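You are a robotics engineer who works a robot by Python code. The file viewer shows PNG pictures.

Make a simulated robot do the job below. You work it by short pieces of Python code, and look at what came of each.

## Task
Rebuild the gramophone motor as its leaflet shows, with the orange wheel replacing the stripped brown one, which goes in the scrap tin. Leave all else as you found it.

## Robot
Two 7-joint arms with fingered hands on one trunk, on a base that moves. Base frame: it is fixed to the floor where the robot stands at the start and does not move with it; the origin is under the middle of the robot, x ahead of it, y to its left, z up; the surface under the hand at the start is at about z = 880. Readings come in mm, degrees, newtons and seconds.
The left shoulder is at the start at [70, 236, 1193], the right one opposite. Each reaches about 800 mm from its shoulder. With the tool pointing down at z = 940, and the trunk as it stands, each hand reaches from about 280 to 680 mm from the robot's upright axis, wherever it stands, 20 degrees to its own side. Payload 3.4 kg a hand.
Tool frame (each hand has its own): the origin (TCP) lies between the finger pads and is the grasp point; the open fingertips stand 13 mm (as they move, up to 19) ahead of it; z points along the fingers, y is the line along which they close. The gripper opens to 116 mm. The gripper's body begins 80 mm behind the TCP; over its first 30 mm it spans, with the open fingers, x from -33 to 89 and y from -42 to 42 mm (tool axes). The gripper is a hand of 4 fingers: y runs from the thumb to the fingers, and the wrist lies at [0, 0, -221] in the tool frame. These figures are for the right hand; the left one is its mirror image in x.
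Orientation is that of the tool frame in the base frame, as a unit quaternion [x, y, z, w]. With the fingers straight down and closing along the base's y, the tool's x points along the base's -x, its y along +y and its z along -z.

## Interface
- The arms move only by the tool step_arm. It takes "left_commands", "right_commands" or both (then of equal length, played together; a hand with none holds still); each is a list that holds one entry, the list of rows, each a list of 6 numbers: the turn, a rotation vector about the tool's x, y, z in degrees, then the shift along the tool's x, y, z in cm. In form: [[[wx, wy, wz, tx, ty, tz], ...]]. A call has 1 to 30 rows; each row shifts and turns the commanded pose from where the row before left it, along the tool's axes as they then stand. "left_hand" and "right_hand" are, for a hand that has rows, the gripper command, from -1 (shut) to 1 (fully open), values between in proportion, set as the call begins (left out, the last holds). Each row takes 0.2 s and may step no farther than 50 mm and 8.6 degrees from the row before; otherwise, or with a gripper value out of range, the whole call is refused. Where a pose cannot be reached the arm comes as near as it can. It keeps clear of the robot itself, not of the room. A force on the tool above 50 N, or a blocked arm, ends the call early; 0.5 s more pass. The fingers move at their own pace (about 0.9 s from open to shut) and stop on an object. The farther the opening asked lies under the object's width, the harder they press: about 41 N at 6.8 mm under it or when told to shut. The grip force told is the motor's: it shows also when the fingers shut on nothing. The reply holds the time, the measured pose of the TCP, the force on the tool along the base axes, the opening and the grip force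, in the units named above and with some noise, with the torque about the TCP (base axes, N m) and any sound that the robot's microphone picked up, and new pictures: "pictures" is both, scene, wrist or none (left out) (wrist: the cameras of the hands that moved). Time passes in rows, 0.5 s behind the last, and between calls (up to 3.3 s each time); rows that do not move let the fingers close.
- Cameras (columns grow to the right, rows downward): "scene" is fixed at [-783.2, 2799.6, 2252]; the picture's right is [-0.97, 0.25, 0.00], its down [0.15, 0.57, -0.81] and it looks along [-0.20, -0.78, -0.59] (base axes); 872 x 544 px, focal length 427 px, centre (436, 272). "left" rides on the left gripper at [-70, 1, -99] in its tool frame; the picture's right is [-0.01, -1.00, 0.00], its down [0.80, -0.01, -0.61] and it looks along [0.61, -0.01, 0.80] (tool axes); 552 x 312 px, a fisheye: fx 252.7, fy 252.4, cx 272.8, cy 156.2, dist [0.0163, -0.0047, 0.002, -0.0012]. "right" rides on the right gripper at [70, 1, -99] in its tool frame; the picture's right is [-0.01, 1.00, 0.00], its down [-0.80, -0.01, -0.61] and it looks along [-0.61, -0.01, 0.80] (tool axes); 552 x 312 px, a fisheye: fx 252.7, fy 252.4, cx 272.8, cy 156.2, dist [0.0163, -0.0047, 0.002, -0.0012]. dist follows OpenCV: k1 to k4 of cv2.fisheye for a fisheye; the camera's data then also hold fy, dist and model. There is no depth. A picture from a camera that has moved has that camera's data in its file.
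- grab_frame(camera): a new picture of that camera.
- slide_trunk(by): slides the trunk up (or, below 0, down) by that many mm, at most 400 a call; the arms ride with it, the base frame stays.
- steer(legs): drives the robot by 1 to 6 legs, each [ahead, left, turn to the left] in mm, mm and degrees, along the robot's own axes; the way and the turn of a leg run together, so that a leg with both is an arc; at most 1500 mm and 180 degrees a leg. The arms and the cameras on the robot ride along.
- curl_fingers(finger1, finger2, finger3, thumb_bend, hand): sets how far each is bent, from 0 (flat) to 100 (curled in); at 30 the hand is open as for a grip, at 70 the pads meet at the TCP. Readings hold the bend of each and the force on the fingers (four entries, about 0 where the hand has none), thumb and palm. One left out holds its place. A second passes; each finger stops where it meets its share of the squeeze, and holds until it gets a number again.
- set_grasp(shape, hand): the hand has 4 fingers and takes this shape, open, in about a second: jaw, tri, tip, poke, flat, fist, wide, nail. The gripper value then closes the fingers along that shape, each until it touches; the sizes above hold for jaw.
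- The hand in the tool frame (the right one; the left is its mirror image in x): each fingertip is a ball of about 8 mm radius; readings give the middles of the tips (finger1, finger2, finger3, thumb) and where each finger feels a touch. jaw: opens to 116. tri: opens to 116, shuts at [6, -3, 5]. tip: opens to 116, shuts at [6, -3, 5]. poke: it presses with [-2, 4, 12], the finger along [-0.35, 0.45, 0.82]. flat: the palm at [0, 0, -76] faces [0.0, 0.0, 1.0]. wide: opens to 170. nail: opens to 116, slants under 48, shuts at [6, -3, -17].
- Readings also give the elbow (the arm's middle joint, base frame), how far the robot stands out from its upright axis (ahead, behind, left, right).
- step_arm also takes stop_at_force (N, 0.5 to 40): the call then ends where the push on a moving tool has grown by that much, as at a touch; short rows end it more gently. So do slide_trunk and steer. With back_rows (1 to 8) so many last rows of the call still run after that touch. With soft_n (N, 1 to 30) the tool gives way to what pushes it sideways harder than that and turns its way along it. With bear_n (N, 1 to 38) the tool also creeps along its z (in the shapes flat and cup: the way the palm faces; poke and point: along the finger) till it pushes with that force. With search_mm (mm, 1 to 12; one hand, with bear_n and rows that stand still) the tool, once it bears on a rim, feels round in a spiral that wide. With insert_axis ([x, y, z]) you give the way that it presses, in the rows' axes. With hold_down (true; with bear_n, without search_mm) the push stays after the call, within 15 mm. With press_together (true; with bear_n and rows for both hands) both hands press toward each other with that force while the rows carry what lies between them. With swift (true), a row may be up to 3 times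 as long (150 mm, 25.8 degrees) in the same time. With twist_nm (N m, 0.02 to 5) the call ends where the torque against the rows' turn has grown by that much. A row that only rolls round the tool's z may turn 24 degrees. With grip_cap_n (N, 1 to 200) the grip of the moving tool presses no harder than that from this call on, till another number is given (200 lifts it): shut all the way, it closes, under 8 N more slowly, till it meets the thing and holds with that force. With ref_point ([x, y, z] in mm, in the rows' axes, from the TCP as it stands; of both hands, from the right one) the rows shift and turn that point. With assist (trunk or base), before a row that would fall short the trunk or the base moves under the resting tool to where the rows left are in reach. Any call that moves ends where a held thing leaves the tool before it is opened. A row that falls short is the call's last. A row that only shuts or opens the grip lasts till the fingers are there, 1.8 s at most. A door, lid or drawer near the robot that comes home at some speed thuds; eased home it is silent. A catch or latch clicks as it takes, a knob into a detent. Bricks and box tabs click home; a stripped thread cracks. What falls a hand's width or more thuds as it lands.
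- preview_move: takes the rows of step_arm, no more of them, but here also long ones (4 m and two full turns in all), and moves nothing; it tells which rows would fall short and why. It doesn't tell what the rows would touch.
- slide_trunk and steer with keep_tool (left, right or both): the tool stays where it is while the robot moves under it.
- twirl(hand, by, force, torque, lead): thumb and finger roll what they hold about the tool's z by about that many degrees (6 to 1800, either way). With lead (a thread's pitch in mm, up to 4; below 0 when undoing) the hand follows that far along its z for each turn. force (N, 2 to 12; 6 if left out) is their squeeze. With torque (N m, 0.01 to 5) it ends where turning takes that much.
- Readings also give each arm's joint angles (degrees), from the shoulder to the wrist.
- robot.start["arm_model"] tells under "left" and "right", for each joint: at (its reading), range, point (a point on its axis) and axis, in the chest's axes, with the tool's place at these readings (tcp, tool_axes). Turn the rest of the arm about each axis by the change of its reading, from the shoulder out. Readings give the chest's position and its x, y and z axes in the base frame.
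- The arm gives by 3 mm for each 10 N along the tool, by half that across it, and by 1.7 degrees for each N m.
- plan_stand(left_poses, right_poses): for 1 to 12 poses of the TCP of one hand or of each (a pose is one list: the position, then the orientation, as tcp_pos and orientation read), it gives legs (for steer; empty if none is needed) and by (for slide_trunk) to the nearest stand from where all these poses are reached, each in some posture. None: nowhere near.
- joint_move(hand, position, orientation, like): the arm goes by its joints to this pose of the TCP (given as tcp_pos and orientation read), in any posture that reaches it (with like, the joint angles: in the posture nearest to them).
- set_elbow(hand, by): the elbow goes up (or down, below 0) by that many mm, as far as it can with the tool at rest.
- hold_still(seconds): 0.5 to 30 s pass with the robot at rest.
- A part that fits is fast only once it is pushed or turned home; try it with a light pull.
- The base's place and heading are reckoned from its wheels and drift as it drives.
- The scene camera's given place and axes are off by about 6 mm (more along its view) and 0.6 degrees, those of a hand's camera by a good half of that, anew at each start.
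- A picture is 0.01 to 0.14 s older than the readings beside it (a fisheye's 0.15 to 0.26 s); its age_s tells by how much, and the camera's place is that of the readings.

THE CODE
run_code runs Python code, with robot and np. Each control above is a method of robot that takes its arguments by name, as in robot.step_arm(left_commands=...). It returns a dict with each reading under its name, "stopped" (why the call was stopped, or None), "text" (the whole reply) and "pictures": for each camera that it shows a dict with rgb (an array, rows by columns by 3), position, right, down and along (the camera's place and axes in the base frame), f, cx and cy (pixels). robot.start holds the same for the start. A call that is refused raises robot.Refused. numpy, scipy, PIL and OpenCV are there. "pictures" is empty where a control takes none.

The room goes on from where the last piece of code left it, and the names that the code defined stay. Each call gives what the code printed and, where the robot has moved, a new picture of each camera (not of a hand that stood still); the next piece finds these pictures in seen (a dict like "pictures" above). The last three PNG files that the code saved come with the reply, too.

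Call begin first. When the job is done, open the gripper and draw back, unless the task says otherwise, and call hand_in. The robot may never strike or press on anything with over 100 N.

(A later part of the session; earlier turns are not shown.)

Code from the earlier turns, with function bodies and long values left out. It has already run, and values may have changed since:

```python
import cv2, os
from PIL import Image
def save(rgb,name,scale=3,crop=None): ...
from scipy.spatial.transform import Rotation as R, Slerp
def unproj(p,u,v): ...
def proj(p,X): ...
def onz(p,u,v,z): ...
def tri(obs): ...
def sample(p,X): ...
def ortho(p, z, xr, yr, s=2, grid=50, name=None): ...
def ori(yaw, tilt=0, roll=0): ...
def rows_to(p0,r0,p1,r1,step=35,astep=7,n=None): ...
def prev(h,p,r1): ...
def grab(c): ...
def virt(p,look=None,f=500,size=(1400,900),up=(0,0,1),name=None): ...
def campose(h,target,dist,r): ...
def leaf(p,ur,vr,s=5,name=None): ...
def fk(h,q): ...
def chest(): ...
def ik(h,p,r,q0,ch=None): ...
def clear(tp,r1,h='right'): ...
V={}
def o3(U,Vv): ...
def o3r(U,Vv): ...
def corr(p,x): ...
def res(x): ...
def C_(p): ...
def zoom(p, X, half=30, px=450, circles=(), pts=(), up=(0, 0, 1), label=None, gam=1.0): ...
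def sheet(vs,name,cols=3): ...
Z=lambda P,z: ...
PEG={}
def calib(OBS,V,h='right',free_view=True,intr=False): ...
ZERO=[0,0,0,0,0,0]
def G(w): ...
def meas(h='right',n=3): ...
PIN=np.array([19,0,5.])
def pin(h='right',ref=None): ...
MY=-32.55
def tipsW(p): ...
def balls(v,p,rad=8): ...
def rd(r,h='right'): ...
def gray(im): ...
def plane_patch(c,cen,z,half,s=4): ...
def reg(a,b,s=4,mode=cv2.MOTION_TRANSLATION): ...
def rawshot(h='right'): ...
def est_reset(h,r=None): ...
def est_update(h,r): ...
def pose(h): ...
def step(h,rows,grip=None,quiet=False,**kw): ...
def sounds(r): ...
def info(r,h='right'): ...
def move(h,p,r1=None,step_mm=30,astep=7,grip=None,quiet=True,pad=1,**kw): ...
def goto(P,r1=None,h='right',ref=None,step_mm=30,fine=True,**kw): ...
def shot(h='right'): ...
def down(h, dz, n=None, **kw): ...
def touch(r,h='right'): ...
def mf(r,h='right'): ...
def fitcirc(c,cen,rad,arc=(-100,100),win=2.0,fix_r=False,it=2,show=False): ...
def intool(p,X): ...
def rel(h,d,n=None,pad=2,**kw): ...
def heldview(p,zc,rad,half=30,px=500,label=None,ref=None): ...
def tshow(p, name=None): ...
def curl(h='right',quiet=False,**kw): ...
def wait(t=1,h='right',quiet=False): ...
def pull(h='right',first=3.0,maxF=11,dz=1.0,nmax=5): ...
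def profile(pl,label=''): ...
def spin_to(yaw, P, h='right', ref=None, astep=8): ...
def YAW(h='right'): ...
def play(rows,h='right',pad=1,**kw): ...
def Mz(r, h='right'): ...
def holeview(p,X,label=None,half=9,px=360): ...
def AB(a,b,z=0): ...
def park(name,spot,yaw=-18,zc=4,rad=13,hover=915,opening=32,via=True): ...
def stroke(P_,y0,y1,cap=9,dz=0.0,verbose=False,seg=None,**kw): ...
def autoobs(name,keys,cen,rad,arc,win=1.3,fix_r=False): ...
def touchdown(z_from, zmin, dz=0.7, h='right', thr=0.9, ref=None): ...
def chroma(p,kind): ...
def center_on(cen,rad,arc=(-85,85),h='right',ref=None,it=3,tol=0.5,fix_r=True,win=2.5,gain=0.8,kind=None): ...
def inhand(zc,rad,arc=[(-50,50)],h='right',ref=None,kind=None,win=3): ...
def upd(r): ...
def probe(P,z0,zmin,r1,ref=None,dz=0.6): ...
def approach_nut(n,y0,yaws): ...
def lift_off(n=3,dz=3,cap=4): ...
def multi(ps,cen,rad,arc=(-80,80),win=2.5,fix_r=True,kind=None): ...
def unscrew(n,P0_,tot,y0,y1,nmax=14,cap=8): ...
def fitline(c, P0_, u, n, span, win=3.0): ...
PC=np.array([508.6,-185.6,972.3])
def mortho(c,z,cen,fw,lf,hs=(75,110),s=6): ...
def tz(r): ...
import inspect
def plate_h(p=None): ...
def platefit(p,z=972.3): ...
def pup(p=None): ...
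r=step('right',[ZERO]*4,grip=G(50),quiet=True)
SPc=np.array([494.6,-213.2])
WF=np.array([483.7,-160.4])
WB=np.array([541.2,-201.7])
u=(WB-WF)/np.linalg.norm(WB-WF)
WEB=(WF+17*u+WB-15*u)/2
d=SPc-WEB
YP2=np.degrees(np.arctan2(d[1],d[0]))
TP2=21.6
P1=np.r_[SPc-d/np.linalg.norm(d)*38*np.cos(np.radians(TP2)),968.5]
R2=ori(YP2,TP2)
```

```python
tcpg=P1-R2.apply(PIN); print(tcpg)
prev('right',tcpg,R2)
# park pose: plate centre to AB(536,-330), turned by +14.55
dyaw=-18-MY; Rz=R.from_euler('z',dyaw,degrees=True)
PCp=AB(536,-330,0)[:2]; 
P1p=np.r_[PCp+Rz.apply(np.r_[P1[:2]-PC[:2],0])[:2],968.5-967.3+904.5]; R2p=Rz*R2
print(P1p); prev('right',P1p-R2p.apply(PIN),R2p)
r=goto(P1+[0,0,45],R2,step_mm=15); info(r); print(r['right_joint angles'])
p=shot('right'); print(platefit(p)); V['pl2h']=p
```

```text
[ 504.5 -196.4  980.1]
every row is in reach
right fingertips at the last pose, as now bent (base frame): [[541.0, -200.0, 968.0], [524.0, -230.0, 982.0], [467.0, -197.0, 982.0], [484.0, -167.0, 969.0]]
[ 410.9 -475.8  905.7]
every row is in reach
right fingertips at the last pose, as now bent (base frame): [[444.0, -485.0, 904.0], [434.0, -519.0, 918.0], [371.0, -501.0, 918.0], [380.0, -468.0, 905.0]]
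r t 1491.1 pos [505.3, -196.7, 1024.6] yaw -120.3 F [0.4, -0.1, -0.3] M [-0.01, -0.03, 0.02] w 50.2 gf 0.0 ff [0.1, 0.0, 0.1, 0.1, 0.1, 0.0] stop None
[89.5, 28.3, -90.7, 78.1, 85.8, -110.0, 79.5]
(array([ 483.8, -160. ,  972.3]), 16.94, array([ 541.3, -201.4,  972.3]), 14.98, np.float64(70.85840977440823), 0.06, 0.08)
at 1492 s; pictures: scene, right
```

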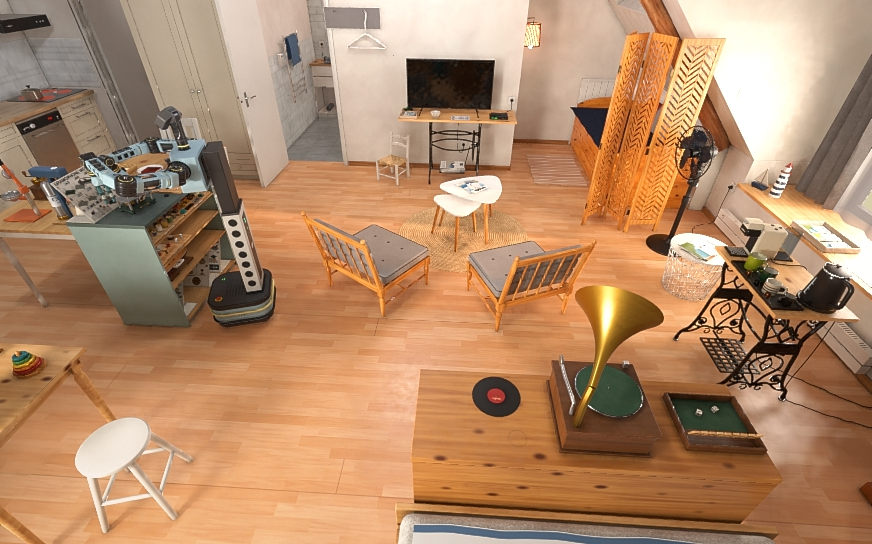

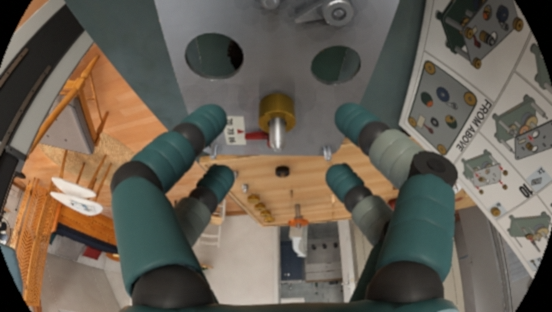

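```python
r=goto(P1+[0,0,16],R2,step_mm=8); info(r)
p=shot('right'); print(platefit(p))
r=down('right',16,n=10,stop_at_force=2.5,quiet=True); info(r); print(pin(),r.get('right_touch'))
p=shot('right'); print(platefit(p)); V['pl2in']=p
Image.fromarray(p['rgb']).resize((1104,624),Image.LANCZOS).save('a.png')
```

```text
r t 1493.2 pos [505.3, -196.1, 995.6] yaw -120.3 F [-1.0, 0.4, 0.0] M [-0.01, 0.02, -0.01] w 50.2 gf 0.0 ff [0.1, 0.0, 0.0, 0.1, 0.1, 0.0] stop None
(array([ 483.4, -160.6,  972.3]), 17.14, array([ 541.3, -202.2,  972.3]), 15.21, np.float64(71.25540989887389), 0.07, 0.09)
r t 1496.3 pos [504.2, -197.0, 979.6] yaw -120.3 F [0.1, 0.12, 0.29] M [-0.02, 0.04, -0.03] w 50.2 gf 0.0 ff [0.0, 0.0, 0.5, 0.0, 0.1, 0.1] stop None
[ 512.6 -182.8  968.4] [None, None, [-13.9, -35.7, 14.4], None]
(array([ 483.8, -160.2,  972.3]), 17.17, array([ 541.6, -202. ,  972.3]), 15.2, np.float64(71.31865174370151), 0.08, 0.09)
at 1497 s; pictures: scene, right, a.png
```

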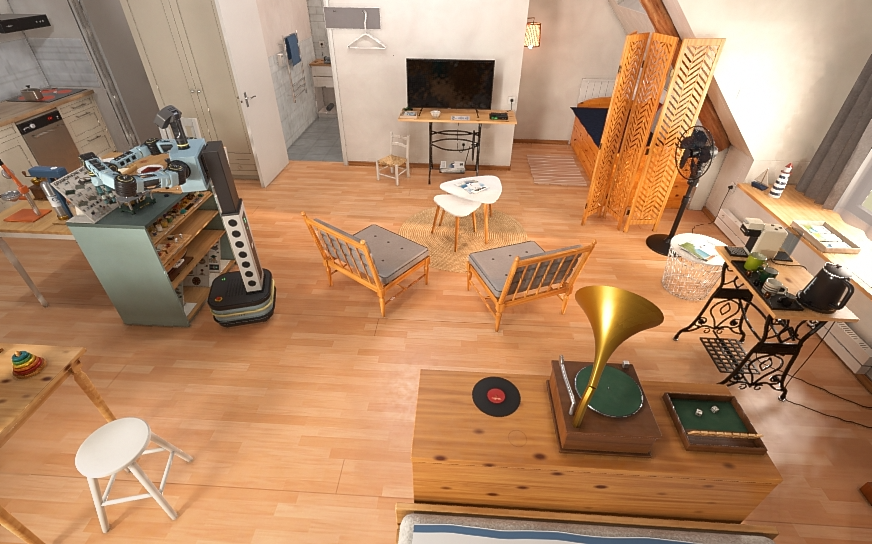

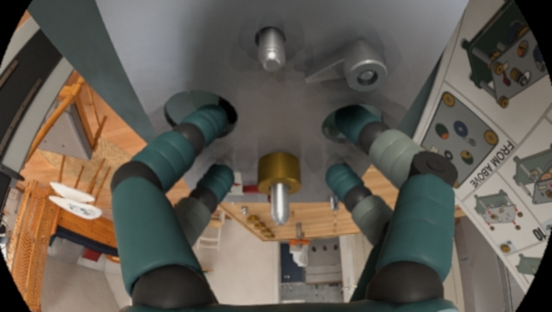

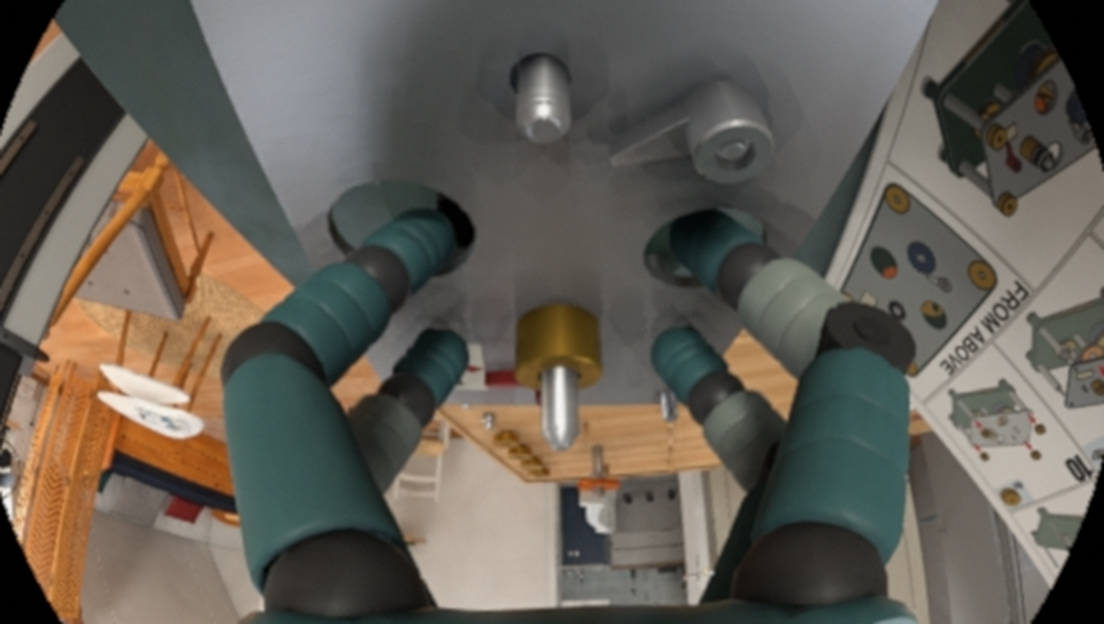

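```python
r=rel('right',[0,0,0.7],n=1,pad=2); print(mf(r),r['right_finger forces'])
r=step('right',[ZERO]*6,grip=-1,grip_cap_n=7,quiet=True); print(mf(r),r['right_finger forces'],r['right_touch'],r['right_fingertips'],r['right_grip_width'])
r=wait(1.5)
p=shot('right'); V['pl2grip']=p
Image.fromarray(p['rgb']).resize((1104,624),Image.LANCZOS).save('a.png')
```

```text
[-0.4 -0.  -0. ] [0.1, 0.0, 0.1, 0.0, 0.0, 0.1]
[0.  0.1 0.3] [4.0, 4.3, 5.9, 0.0, 3.3, 0.0] [[18.5, 19.4, 3.6], [-19.6, 12.3, 5.7], [-18.4, -13.3, 6.2], [16.3, -20.0, 5.1]] [[19.5, 25.2, 4.0], [-18.8, 17.2, 3.9], [-19.7, -17.9, 4.9], [17.8, -24.9, 3.4]] 31.0
wait [58.0, 64.0, 63.0, 58.0] [[19.5, 25.2, 4.0], [-18.8, 17.2, 3.9], [-19.7, -17.9, 4.9], [17.8, -24.9, 3.4]] gf 4.9 [3.8, 4.3, 5.7, 0.0, 3.3, 0.0] F [-0.22, 0.85, -0.11] [[18.7, 19.5, 4.6], [-19.8, 12.5, 5.0], [-19.1, -13.5, 6.2], [17.0, -20.2, 5.3]]
at 1502 s; pictures: scene, right, a.png
```

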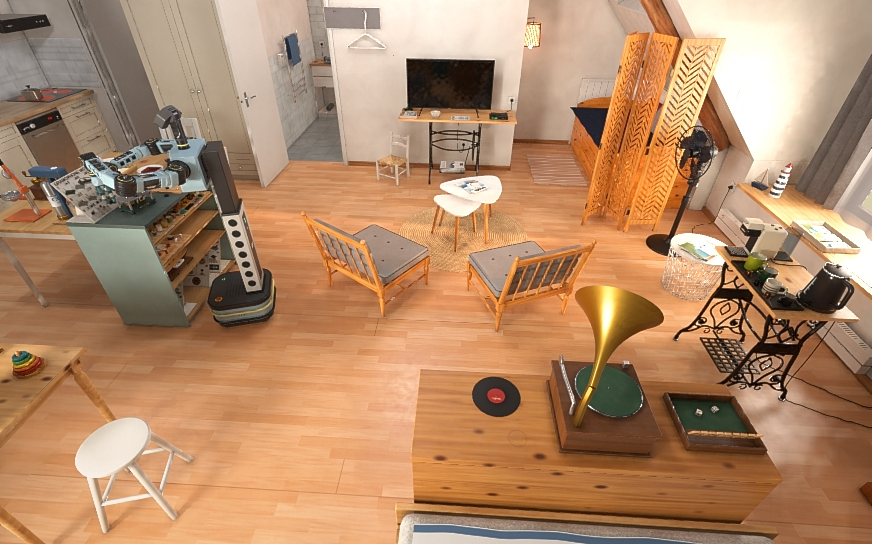

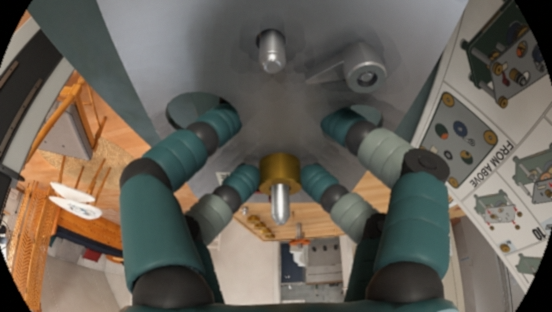

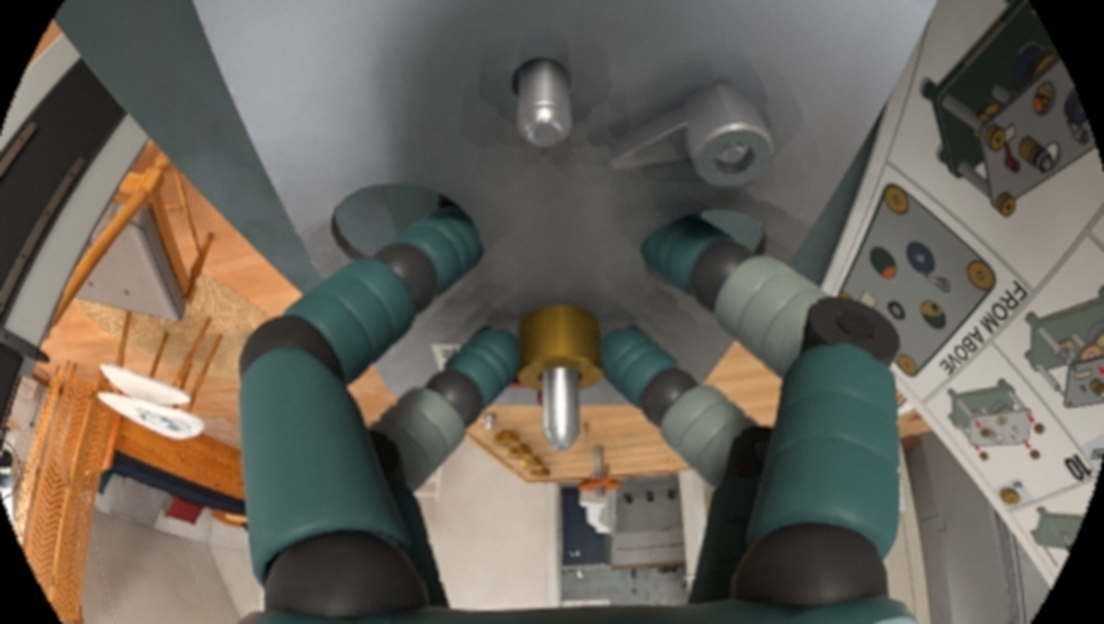

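```python
r=step('right',[ZERO]*4,grip_cap_n=15,quiet=True); print(mf(r),r['right_finger forces'],r['right_touch'],r['right_fingertips'])
PL1=pose('right'); print(PL1[0],pin())
for k in range(5):
    r=rel('right',[0,0,1.2],n=1,pad=3); F=mf(r)
    print(pin(),F,r['right_moment'],tz(r),r['right_finger forces'])
    if F[2]<-9 or min(r['right_finger forces'][:3])<2: break
p=shot('right'); V['pl2l']=p
Image.fromarray(p['rgb']).resize((1104,624),Image.LANCZOS).save('a.png')
```

```text
[-0.2  0.6  0.1] [11.3, 11.1, 12.6, 0.0, 10.8, 0.1] [[18.6, 19.1, 4.1], [-20.2, 12.0, 4.9], [-18.9, -11.4, 5.2], [17.8, -18.3, 3.3]] [[19.5, 25.2, 4.0], [-18.9, 16.9, 3.4], [-18.5, -17.5, 6.1], [19.1, -24.2, 3.8]]
[ 504.5 -196.4  980.6] [ 512.6 -182.7  969. ]
[ 512.5 -182.7  970. ] [ 0.1 -0.2 -2.3] [-0.02, 0.05, -0.01] [4.3, 4.6, 5.1, 4.0] [12.3, 12.4, 12.8, 0.1, 11.7, 0.0]
[ 512.6 -182.7  971. ] [-0.6  0.  -2.4] [-0.05, -0.02, -0.04] [4.3, 5.1, 5.7, 3.9] [13.1, 12.8, 13.6, 0.0, 12.2, 0.0]
[ 512.6 -182.7  972.2] [-0.1  0.6 -3.1] [0.0, 0.0, -0.04] [4.3, 5.0, 5.1, 4.0] [13.0, 12.7, 14.1, 0.0, 12.2, 0.0]
[ 512.7 -182.9  973.2] [-0.2  0.4 -2.6] [-0.03, 0.03, -0.05] [3.9, 5.3, 5.1, 3.7] [13.0, 13.0, 13.7, 0.0, 12.1, 0.1]
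[ 512.7 -182.9  974.4] [ 0.1 -0.2 -2.5] [0.01, 0.04, 0.0] [4.8, 5.7, 4.6, 3.7] [12.7, 13.2, 13.3, 0.0, 12.2, 0.1]
at 1508 s; pictures: scene, right, a.png
```

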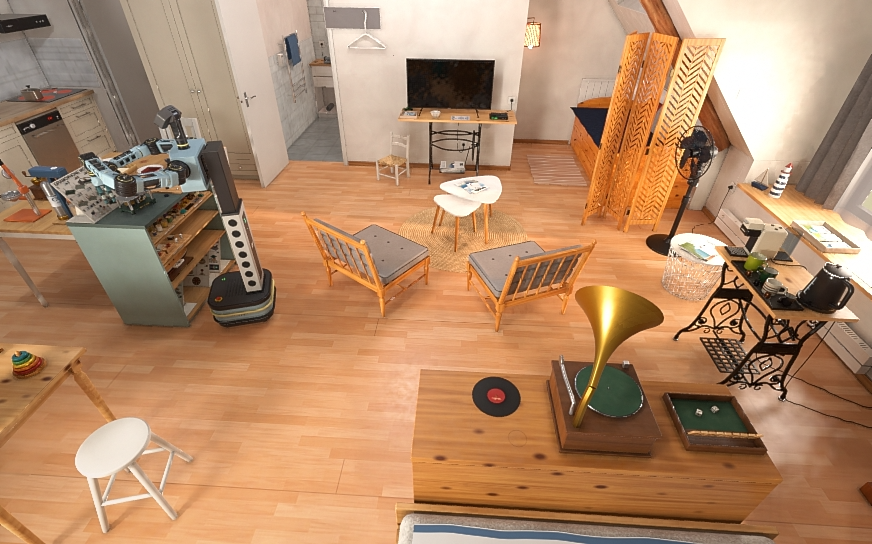

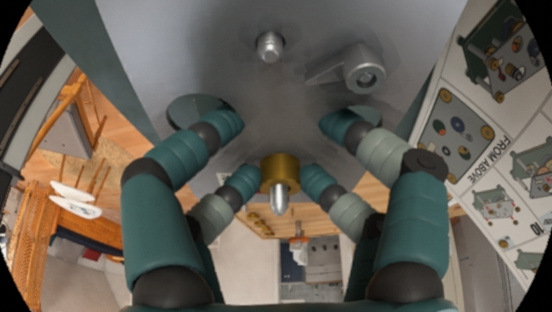

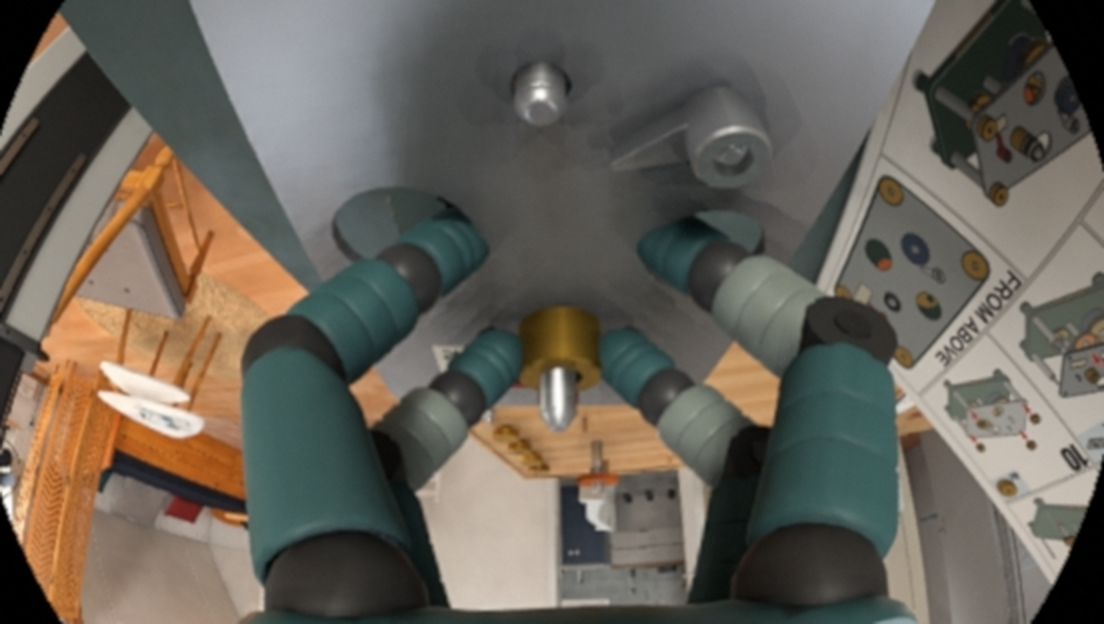

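```python
for k in range(11):
    r=rel('right',[0,0,4 if k<9 else 12],n=2,pad=2); F=mf(r)
    print(pin(),F,r['right_moment'],tz(r),r['right_finger forces'])
    if F[2]<-4.5 or np.linalg.norm(F[:2])>2.5 or min(r['right_finger forces'][:3])<5: break
    if k==3: V['pl2l20']=shot('right')
p=shot('right'); V['pl2up']=p
Image.fromarray(p['rgb']).resize((1104,624),Image.LANCZOS).save('a.png')
q=shot('left'); Image.fromarray(q['rgb']).resize((1104,624),Image.LANCZOS).save('b.png')
```

```text
[ 512.7 -182.9  978.4] [-0.2  0.7 -2.9] [0.02, 0.0, -0.08] [4.2, 5.4, 5.6, 3.9] [13.7, 12.1, 13.7, 0.0, 12.3, 0.0]
[ 512.7 -182.9  982.4] [-0.7  0.3 -2.9] [0.01, 0.01, -0.05] [3.9, 5.8, 5.0, 4.2] [13.8, 12.1, 13.4, 0.0, 12.5, 0.0]
[ 512.7 -182.9  986.4] [ 0.3 -0.3 -2.7] [-0.01, -0.02, 0.02] [3.6, 5.2, 5.2, 4.0] [13.3, 12.9, 12.8, 0.0, 13.0, 0.0]
[ 512.6 -182.7  990.5] [ 0.1 -0.1 -2.8] [-0.03, 0.04, 0.02] [3.9, 5.5, 4.7, 4.6] [13.4, 12.9, 12.7, 0.0, 12.9, 0.0]
[ 512.6 -182.7  994.5] [ 0.2 -0.2 -3.2] [-0.01, 0.01, 0.01] [3.7, 4.3, 5.0, 3.9] [13.4, 12.8, 12.7, 0.0, 12.9, 0.0]
[ 512.6 -182.7  998.5] [-0.6 -0.1 -2.6] [0.01, 0.03, 0.01] [4.0, 5.6, 4.7, 3.6] [13.5, 12.8, 12.8, 0.1, 12.8, 0.1]
[ 512.7 -182.7 1002.7] [-0.1  0.  -2.8] [-0.01, -0.05, 0.02] [2.5, 5.0, 5.0, 4.2] [14.6, 12.2, 12.7, 0.0, 13.6, 0.0]
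[ 512.7 -182.7 1006.7] [ 0.   0.  -2.7] [-0.03, 0.03, -0.01] [2.4, 4.8, 5.2, 4.3] [14.7, 12.2, 12.5, 0.0, 13.6, 0.0]
[ 512.7 -182.7 1010.7] [-0.5 -0.3 -2.8] [-0.02, 0.02, -0.02] [2.8, 4.6, 5.1, 3.4] [14.6, 12.1, 12.6, 0.0, 13.5, 0.1]
[ 513.1 -182.4 1022.8] [-0.1 -0.2 -2.7] [-0.04, 0.02, 0.04] [2.4, 5.2, 5.4, 4.3] [14.7, 12.3, 12.6, 0.0, 13.5, 0.0]
[ 513.3 -182.5 1034.7] [-0.1 -0.2 -2.6] [0.03, 0.02, -0.02] [3.1, 5.3, 5.3, 3.9] [14.7, 12.1, 12.7, 0.0, 13.1, 0.0]
at 1523 s; pictures: scene, right, a.png, b.png
```

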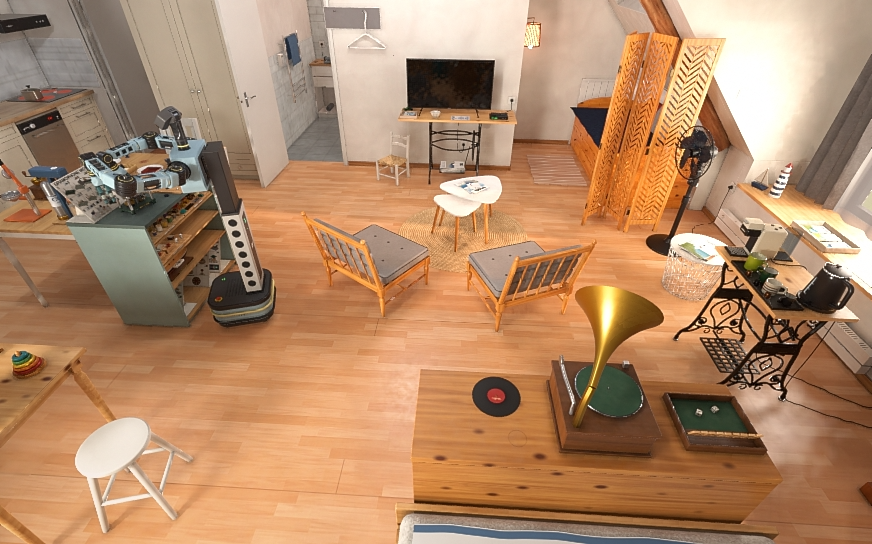

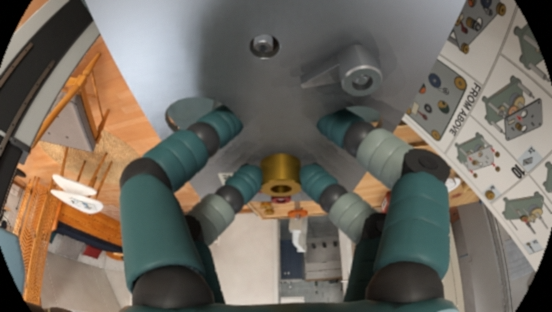

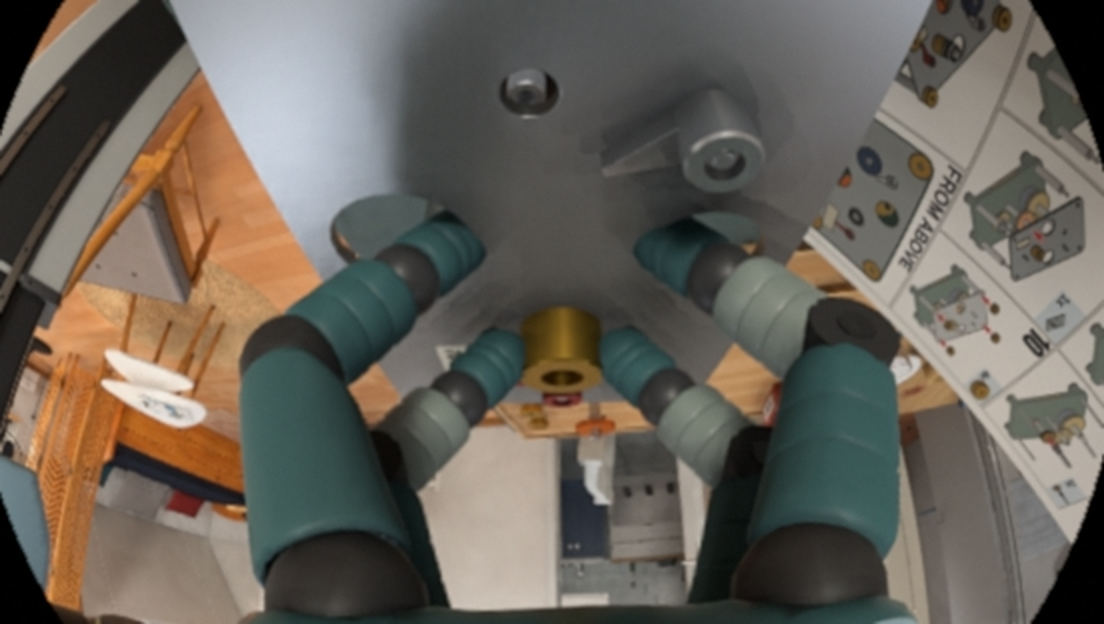

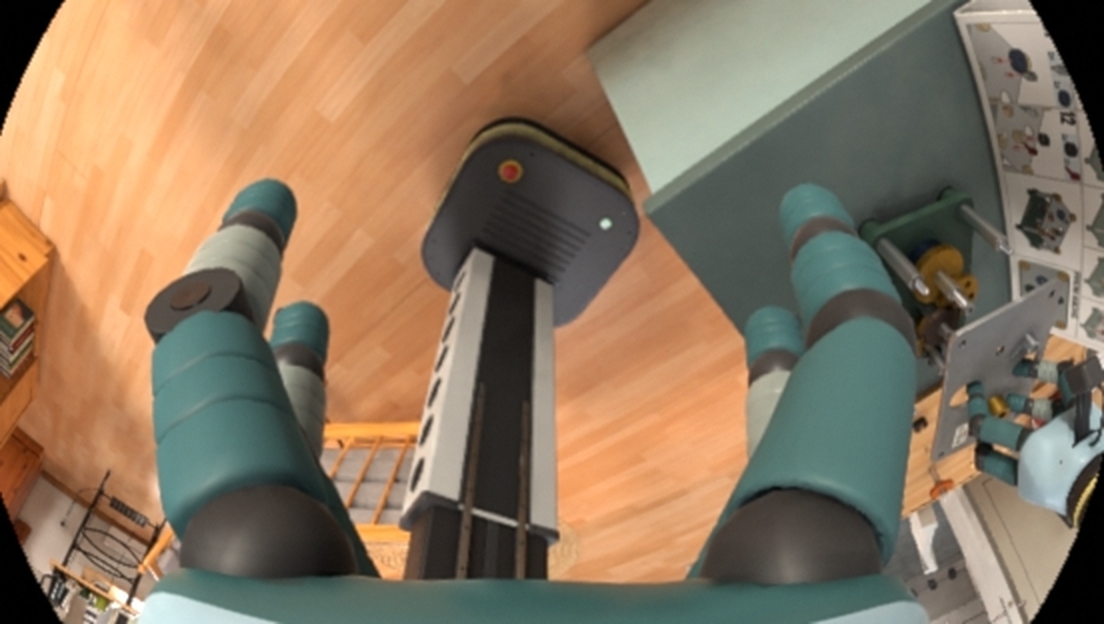

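```python
r=wait(3); p2=shot('right')
a=V['pl2up']['rgb'].astype(np.float32).mean(2)[10:110,220:400]; b=p2['rgb'].astype(np.float32).mean(2)[10:110,220:400]
print(cv2.phaseCorrelate(a,b))
for k,v in V.items(): print(k,np.round(v['position']),np.round(v['along'],2))
print(PEG)
```

```text
wait [60.0, 64.0, 64.0, 58.0] [[19.1, 23.8, 2.6], [-18.9, 16.9, 3.4], [-18.7, -16.4, 4.4], [18.5, -24.9, 4.3]] gf 15.1 [13.4, 12.1, 12.6, 0.0, 11.8, 0.0] F [0.14, -0.06, -3.01] [[18.4, 17.9, 2.9], [-19.9, 12.2, 5.3], [-19.8, -12.4, 5.0], [19.2, -19.1, 4.4]]
((-0.5129618368565758, -0.8755057698447573), 0.9312747484842936)
0 [ 449. -143. 1159.] [ 0.3 -0.2 -0.9]
1 [ 432. -230. 1157.] [ 0.4  0.2 -0.9]
2 [ 531.  -92. 1157.] [-0.1 -0.5 -0.9]
3 [ 351.  -83. 1050.] [ 0.8 -0.5 -0.5]
5 [ 297. -452. 1105.] [ 0.4 -0.1 -0.9]
6 [ 298. -572. 1111.] [ 0.4 -0.1 -0.9]
7 [ 381. -406. 1096.] [-0.  -0.5 -0.8]
8 [ 302. -294. 1263.] [ 0.6 -0.  -0.8]
9 [ 448. -183. 1135.] [ 0.5 -0.3 -0.8]
10 [ 451. -185. 1120.] [ 0.5 -0.3 -0.8]
collar_up [ 453. -186. 1125.] [ 0.5 -0.3 -0.8]
11 [ 450. -184. 1120.] [ 0.5 -0.3 -0.8]
A1a [ 336. -415. 1044.] [ 0.6 -0.2 -0.8]
collar_peg [ 336. -415. 1022.] [ 0.6 -0.2 -0.8]
ptr0 [ 430. -256. 1109.] [ 0.6  0.2 -0.8]
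ptr1 [ 431. -256. 1117.] [ 0.6  0.2 -0.8]
br58 [ 477. -326. 1116.] [ 0.3  0.5 -0.8]
br-30 [ 461. -257. 1116.] [ 0.5 -0.3 -0.8]
br-150 [ 550. -257. 1116.] [-0.5 -0.3 -0.8]
pl0 [ 547. -125. 1143.] [-0.3 -0.5 -0.8]
plgrip [ 546. -128. 1067.] [-0.3 -0.5 -0.8]
pl2h [ 557. -109. 1091.] [-0.4 -0.7 -0.5]
pl2in [ 557. -109. 1046.] [-0.4 -0.7 -0.5]
pl2grip [ 556. -109. 1046.] [-0.4 -0.7 -0.5]
pl2l [ 557. -109. 1052.] [-0.4 -0.7 -0.5]
pl2l20 [ 557. -109. 1068.] [-0.4 -0.7 -0.5]
pl2up [ 557. -109. 1113.] [-0.4 -0.7 -0.5]
{'A1': array([ 382.5, -430.2,  904.1]), 'A2': array([ 354.5, -515.7,  903.6]), 'A4': array([ 303.4, -674.8,  909.9]), 'B1': array([ 460.5, -454.2,  901.3]), 'B2': array([ 435.9, -525.4,  905. ]), 'B3': array([ 418.2, -585.9,  901.8]), 'B4': array([ 398.7, -643.6,  904.2]), 'B5': array([ 379.7, -702.4,  904.6])}
at 1526 s; pictures: scene
```

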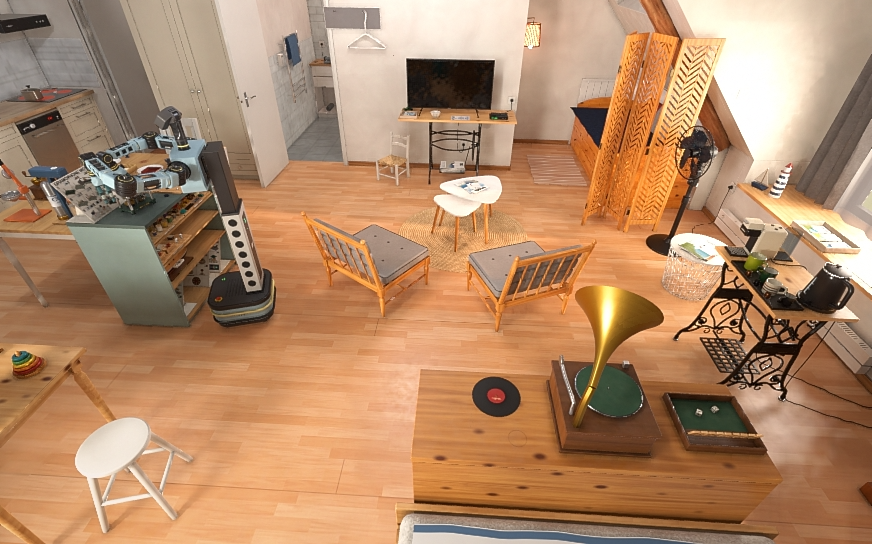

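```python
ims=[]
for key,z in ((5,904.5),(8,904.5)):
    c=C_(V[key]); xr=(220,640); yr=(-760,-300); s=2
    im=ortho(c,z,xr,yr,s=s)
    px=lambda P:(int((yr[1]-P[1])*s),int((xr[1]-P[0])*s))
    cs=[AB(536+i*60,-330+j*95,0) for i,j in ((1,1),(1,-1),(-1,-1),(-1,1))]
    cv2.polylines(im,[np.array([px(q) for q in cs])],True,(0,255,0),1)
    for a_,b_,rr in ((-34.5,8.3,17),(36.1,4,15),(3,-30.8,5),(-4.3,48,5)): cv2.circle(im,px(AB(536+a_,-330+b_,0)),rr*s,(0,255,0),1)
    ims.append(im)
Image.fromarray(np.hstack(ims)).save('a.png')
```

```text
at 1526 s; pictures: a.png
```

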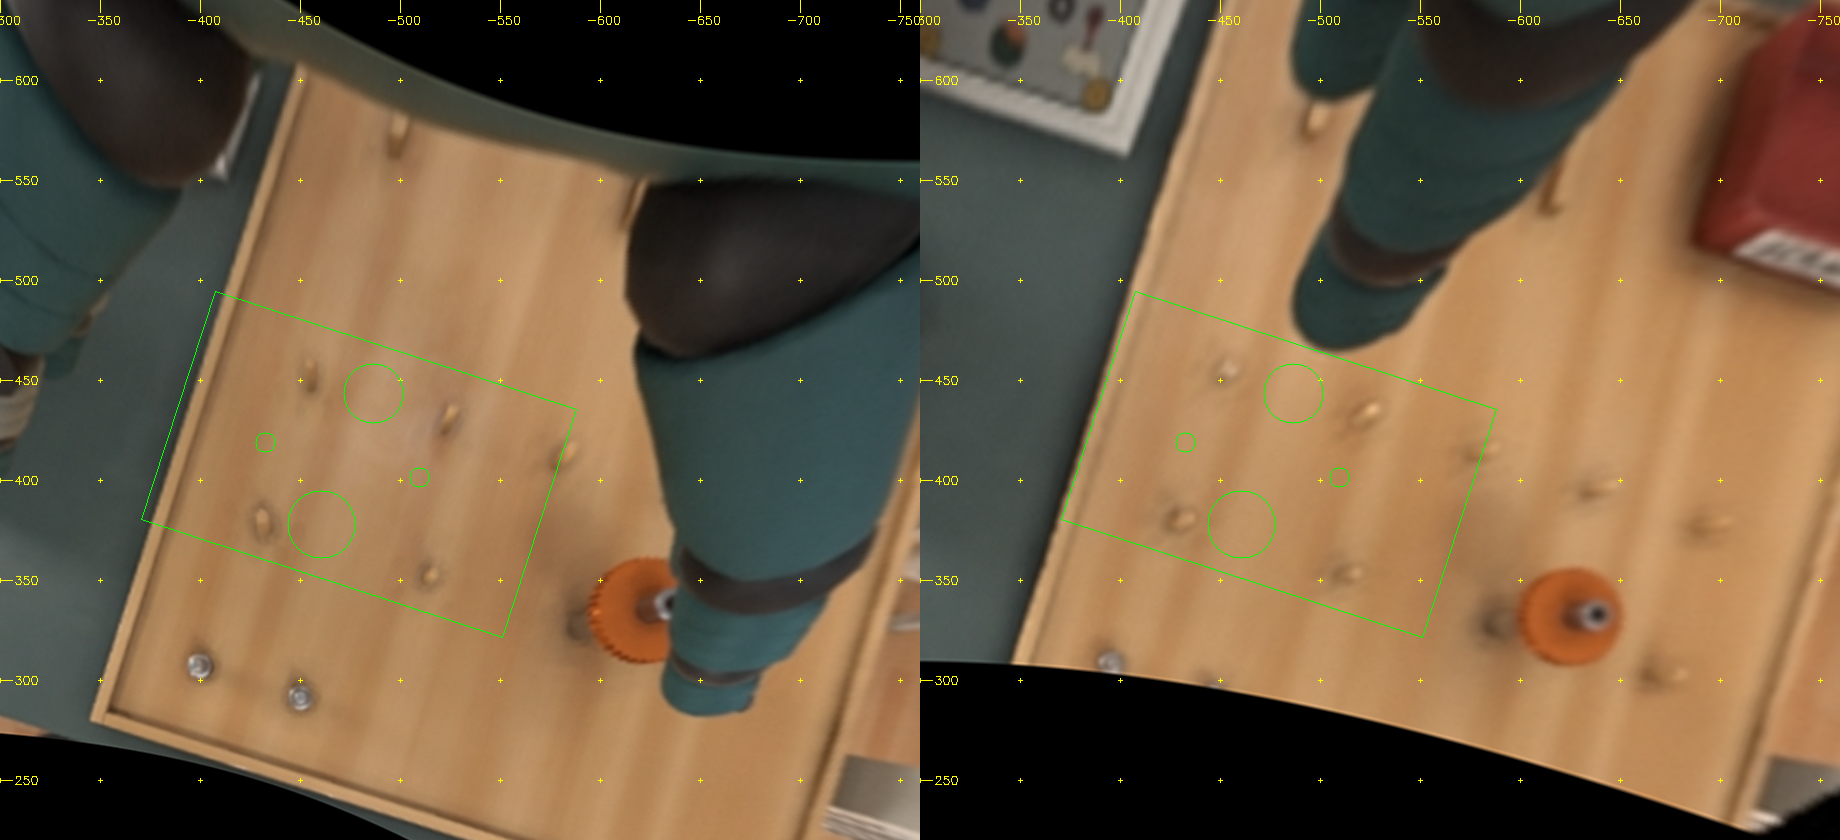

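```python
r=goto(Z(P1p,1035),R2p,step_mm=15,fine=False,pad=1); print(mf(r),tz(r),r['right_finger forces'])
r=goto(Z(P1p,925),R2p,step_mm=12,pad=1); print(mf(r),tz(r),r['right_finger forces'])
V['plpark0']=shot('right')
r=down('right',25,n=16,stop_at_force=1.8,quiet=True); info(r); print(pin())
r=wait(0.6)
p=shot('right'); V['plpark1']=p
Image.fromarray(p['rgb']).resize((1104,624),Image.LANCZOS).save('a.png')
```

```text
[ 0.3 -1.1 -2.6] [2.6, 5.0, 4.3, 4.1] [15.2, 12.8, 10.8, 0.0, 14.4, 0.0]
[-0.2  0.3 -3. ] [3.1, 5.6, 4.0, 4.7] [14.7, 12.1, 10.2, 0.0, 14.4, 0.1]
r t 1537.6 pos [404.9, -490.6, 923.7] yaw -106.5 F [-0.7, -0.3, -1.4] M [-0.15, -0.01, -0.02] w 29.5 gf 15.2 ff [15.4, 13.5, 11.9, 0.1, 14.4, 0.0] stop stopped in row 12 (right hand): the force on the tool changed by as much as was asked; the commanded pose now lies on the row's line, as far along as the tool got
   ! stopped in row 12 (right hand): the force on the tool changed by as much as was asked; the commanded pose now lies on the row's line, as far along as the tool got
r t 1537.6 pos [404.9, -490.6, 923.7] yaw -106.5 F [-0.7, -0.3, -1.4] M [-0.15, -0.01, -0.02] w 29.5 gf 15.2 ff [15.4, 13.5, 11.9, 0.1, 14.4, 0.0] stop stopped in row 12 (right hand): the force on the tool changed by as much as was asked; the commanded pose now lies on the row's line, as far along as the tool got
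   ! stopped in row 12 (right hand): the force on the tool changed by as much as was asked; the commanded pose now lies on the row's line, as far along as the tool got
[ 409.4 -475.5  912. ]
wait [60.0, 65.0, 66.0, 57.0] [[19.4, 22.3, 2.9], [-18.5, 16.0, 4.1], [-18.6, -13.6, 4.6], [18.5, -24.9, 4.3]] gf 15.8 [15.6, 13.5, 12.0, 0.0, 14.3, 0.1] F [-0.49, -0.33, -1.35] [[21.0, 18.8, 2.1], [-19.9, 10.5, 4.7], [-19.7, -8.7, 4.9], [18.9, -19.2, 4.5]]
at 1539 s; pictures: scene, right, a.png
```

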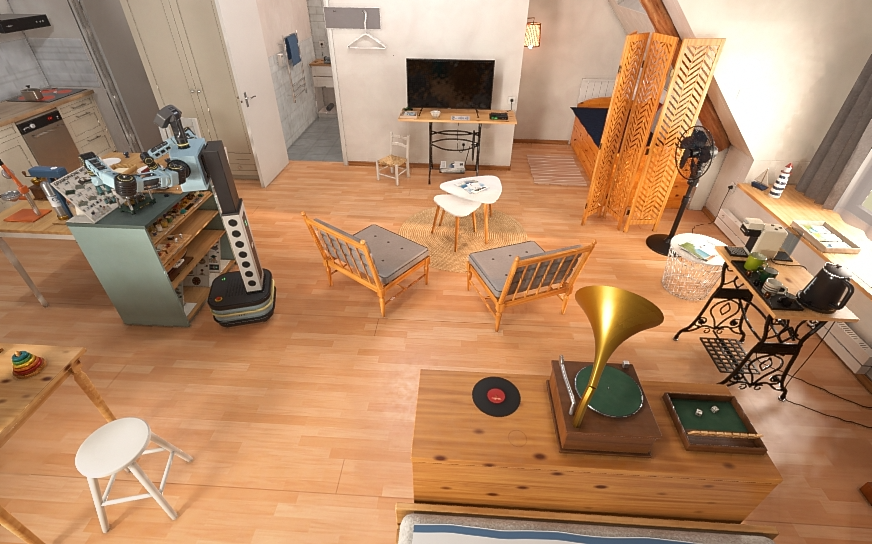

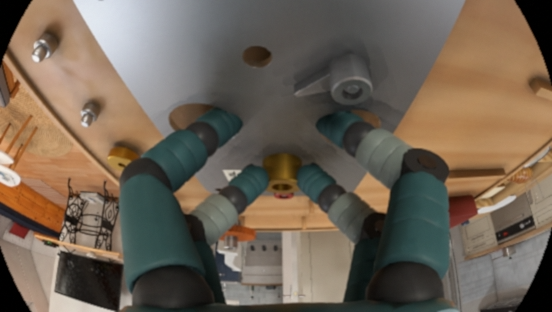

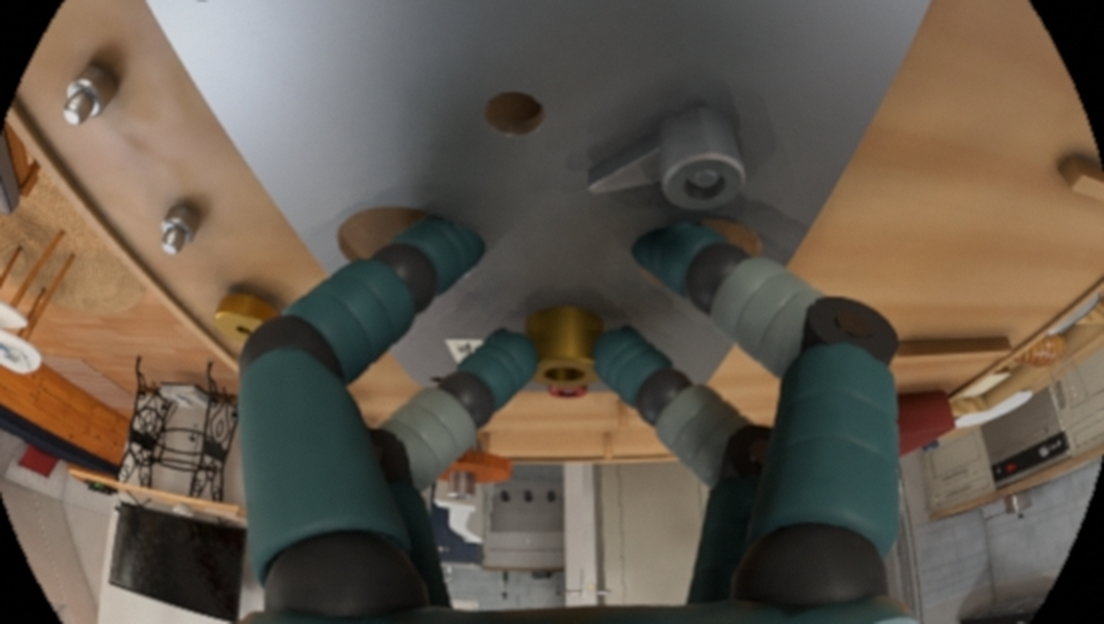

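```python
for k in range(8):
    r=rel('right',[0,0,-1.0],n=1,pad=1); F=mf(r)
    print(pin(),F,r['right_moment'],r['right_touch'],r['right_finger forces'])
    if F[2]>1.2: break
p=shot('right'); V['plpark2']=p
Image.fromarray(p['rgb']).resize((1104,624),Image.LANCZOS).save('a.png')
```

```text
[ 409.5 -475.3  911.2] [ 1.  -1.3 -1.7] [-0.12, 0.01, -0.03] [[20.5, 19.2, 2.2], [-20.2, 11.6, 5.2], [-20.1, -8.3, 3.5], [18.8, -20.3, 4.3]] [15.3, 14.2, 11.9, 0.0, 15.2, 0.0]
[ 409.9 -475.2  910.1] [ 0.1 -0.1 -1. ] [-0.18, 0.02, -0.01] [[20.8, 19.1, 2.8], [-20.5, 10.9, 4.5], [-20.5, -9.0, 3.8], [18.9, -20.1, 4.0]] [15.3, 14.7, 12.2, 0.0, 15.4, 0.0]
[ 409.8 -475.2  909.1] [0.1 0.9 0.5] [-0.2, 0.08, -0.03] [[20.8, 18.7, 2.2], [-20.0, 11.4, 4.3], [-19.7, -9.2, 4.5], [18.5, -20.2, 4.8]] [15.4, 15.1, 12.7, 0.1, 15.4, 0.0]
[ 409.8 -475.2  908.1] [-0.2  1.5  2.7] [-0.28, 0.16, 0.0] [[21.1, 18.9, 1.8], [-20.3, 12.6, 5.1], [-19.9, -9.1, 4.5], [18.4, -20.5, 3.9]] [15.7, 15.7, 12.9, 0.0, 15.4, 0.1]
at 1542 s; pictures: scene, a.png
```

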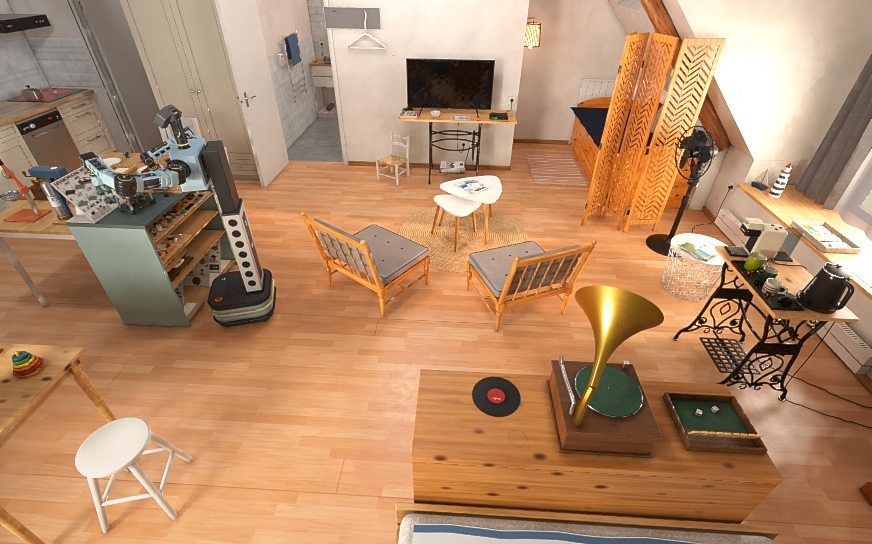

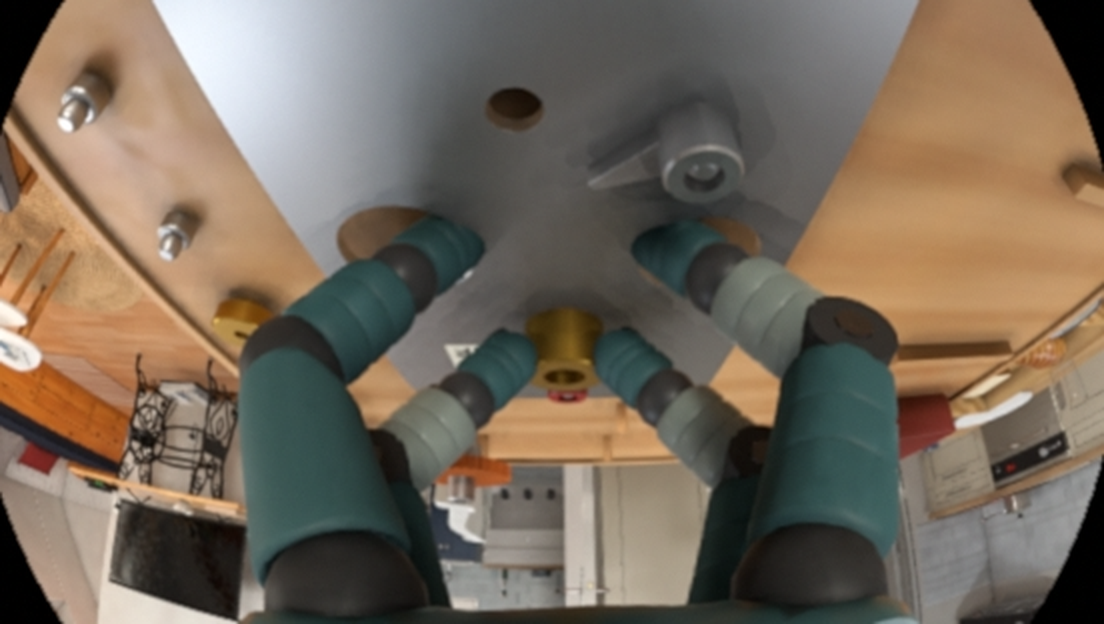

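```python
for cap in (8,4,2.5):
    r=step('right',[ZERO]*3,grip_cap_n=cap,quiet=True); print(cap,mf(r),r['right_moment'],r['right_touch'],r['right_finger forces'])
    if mf(r)[2]<0.5:
        r=rel('right',[0,0,-0.8],n=1,pad=1); print('  ',pin(),mf(r),r['right_moment'])
p=shot('right')
Image.fromarray(p['rgb']).resize((1104,624),Image.LANCZOS).save('a.png')
```

```text
8 [0.2 0.4 1.4] [-0.21, 0.05, -0.02] [[21.2, 19.5, 2.2], [-21.2, 12.1, 5.4], [-19.4, -9.1, 4.9], [18.8, -20.0, 3.9]] [9.3, 8.9, 6.6, 0.0, 8.8, 0.1]
4 [ 0.3  0.6 -0.3] [-0.13, 0.01, 0.02] [[21.7, 19.9, 3.1], [-20.8, 12.9, 5.3], [-21.2, -8.0, 4.0], [18.8, -20.1, 3.7]] [4.4, 4.4, 2.5, 0.1, 4.0, 0.1]
   [ 410.  -475.4  907.3] [-0.2 -0.8  0.4] [-0.12, 0.04, 0.02]
2.5 [-0.3  0.4  0. ] [-0.09, 0.04, 0.01] [[22.2, 19.7, 3.0], [-20.2, 12.1, 5.3], [-21.5, -8.6, 5.0], [18.8, -20.2, 4.8]] [2.7, 2.8, 1.2, 0.1, 2.5, 0.0]
   [ 410.  -475.4  906.5] [-0.8 -2.4  1.9] [-0.07, 0.05, 0.04]
at 1547 s; pictures: scene, a.png
```

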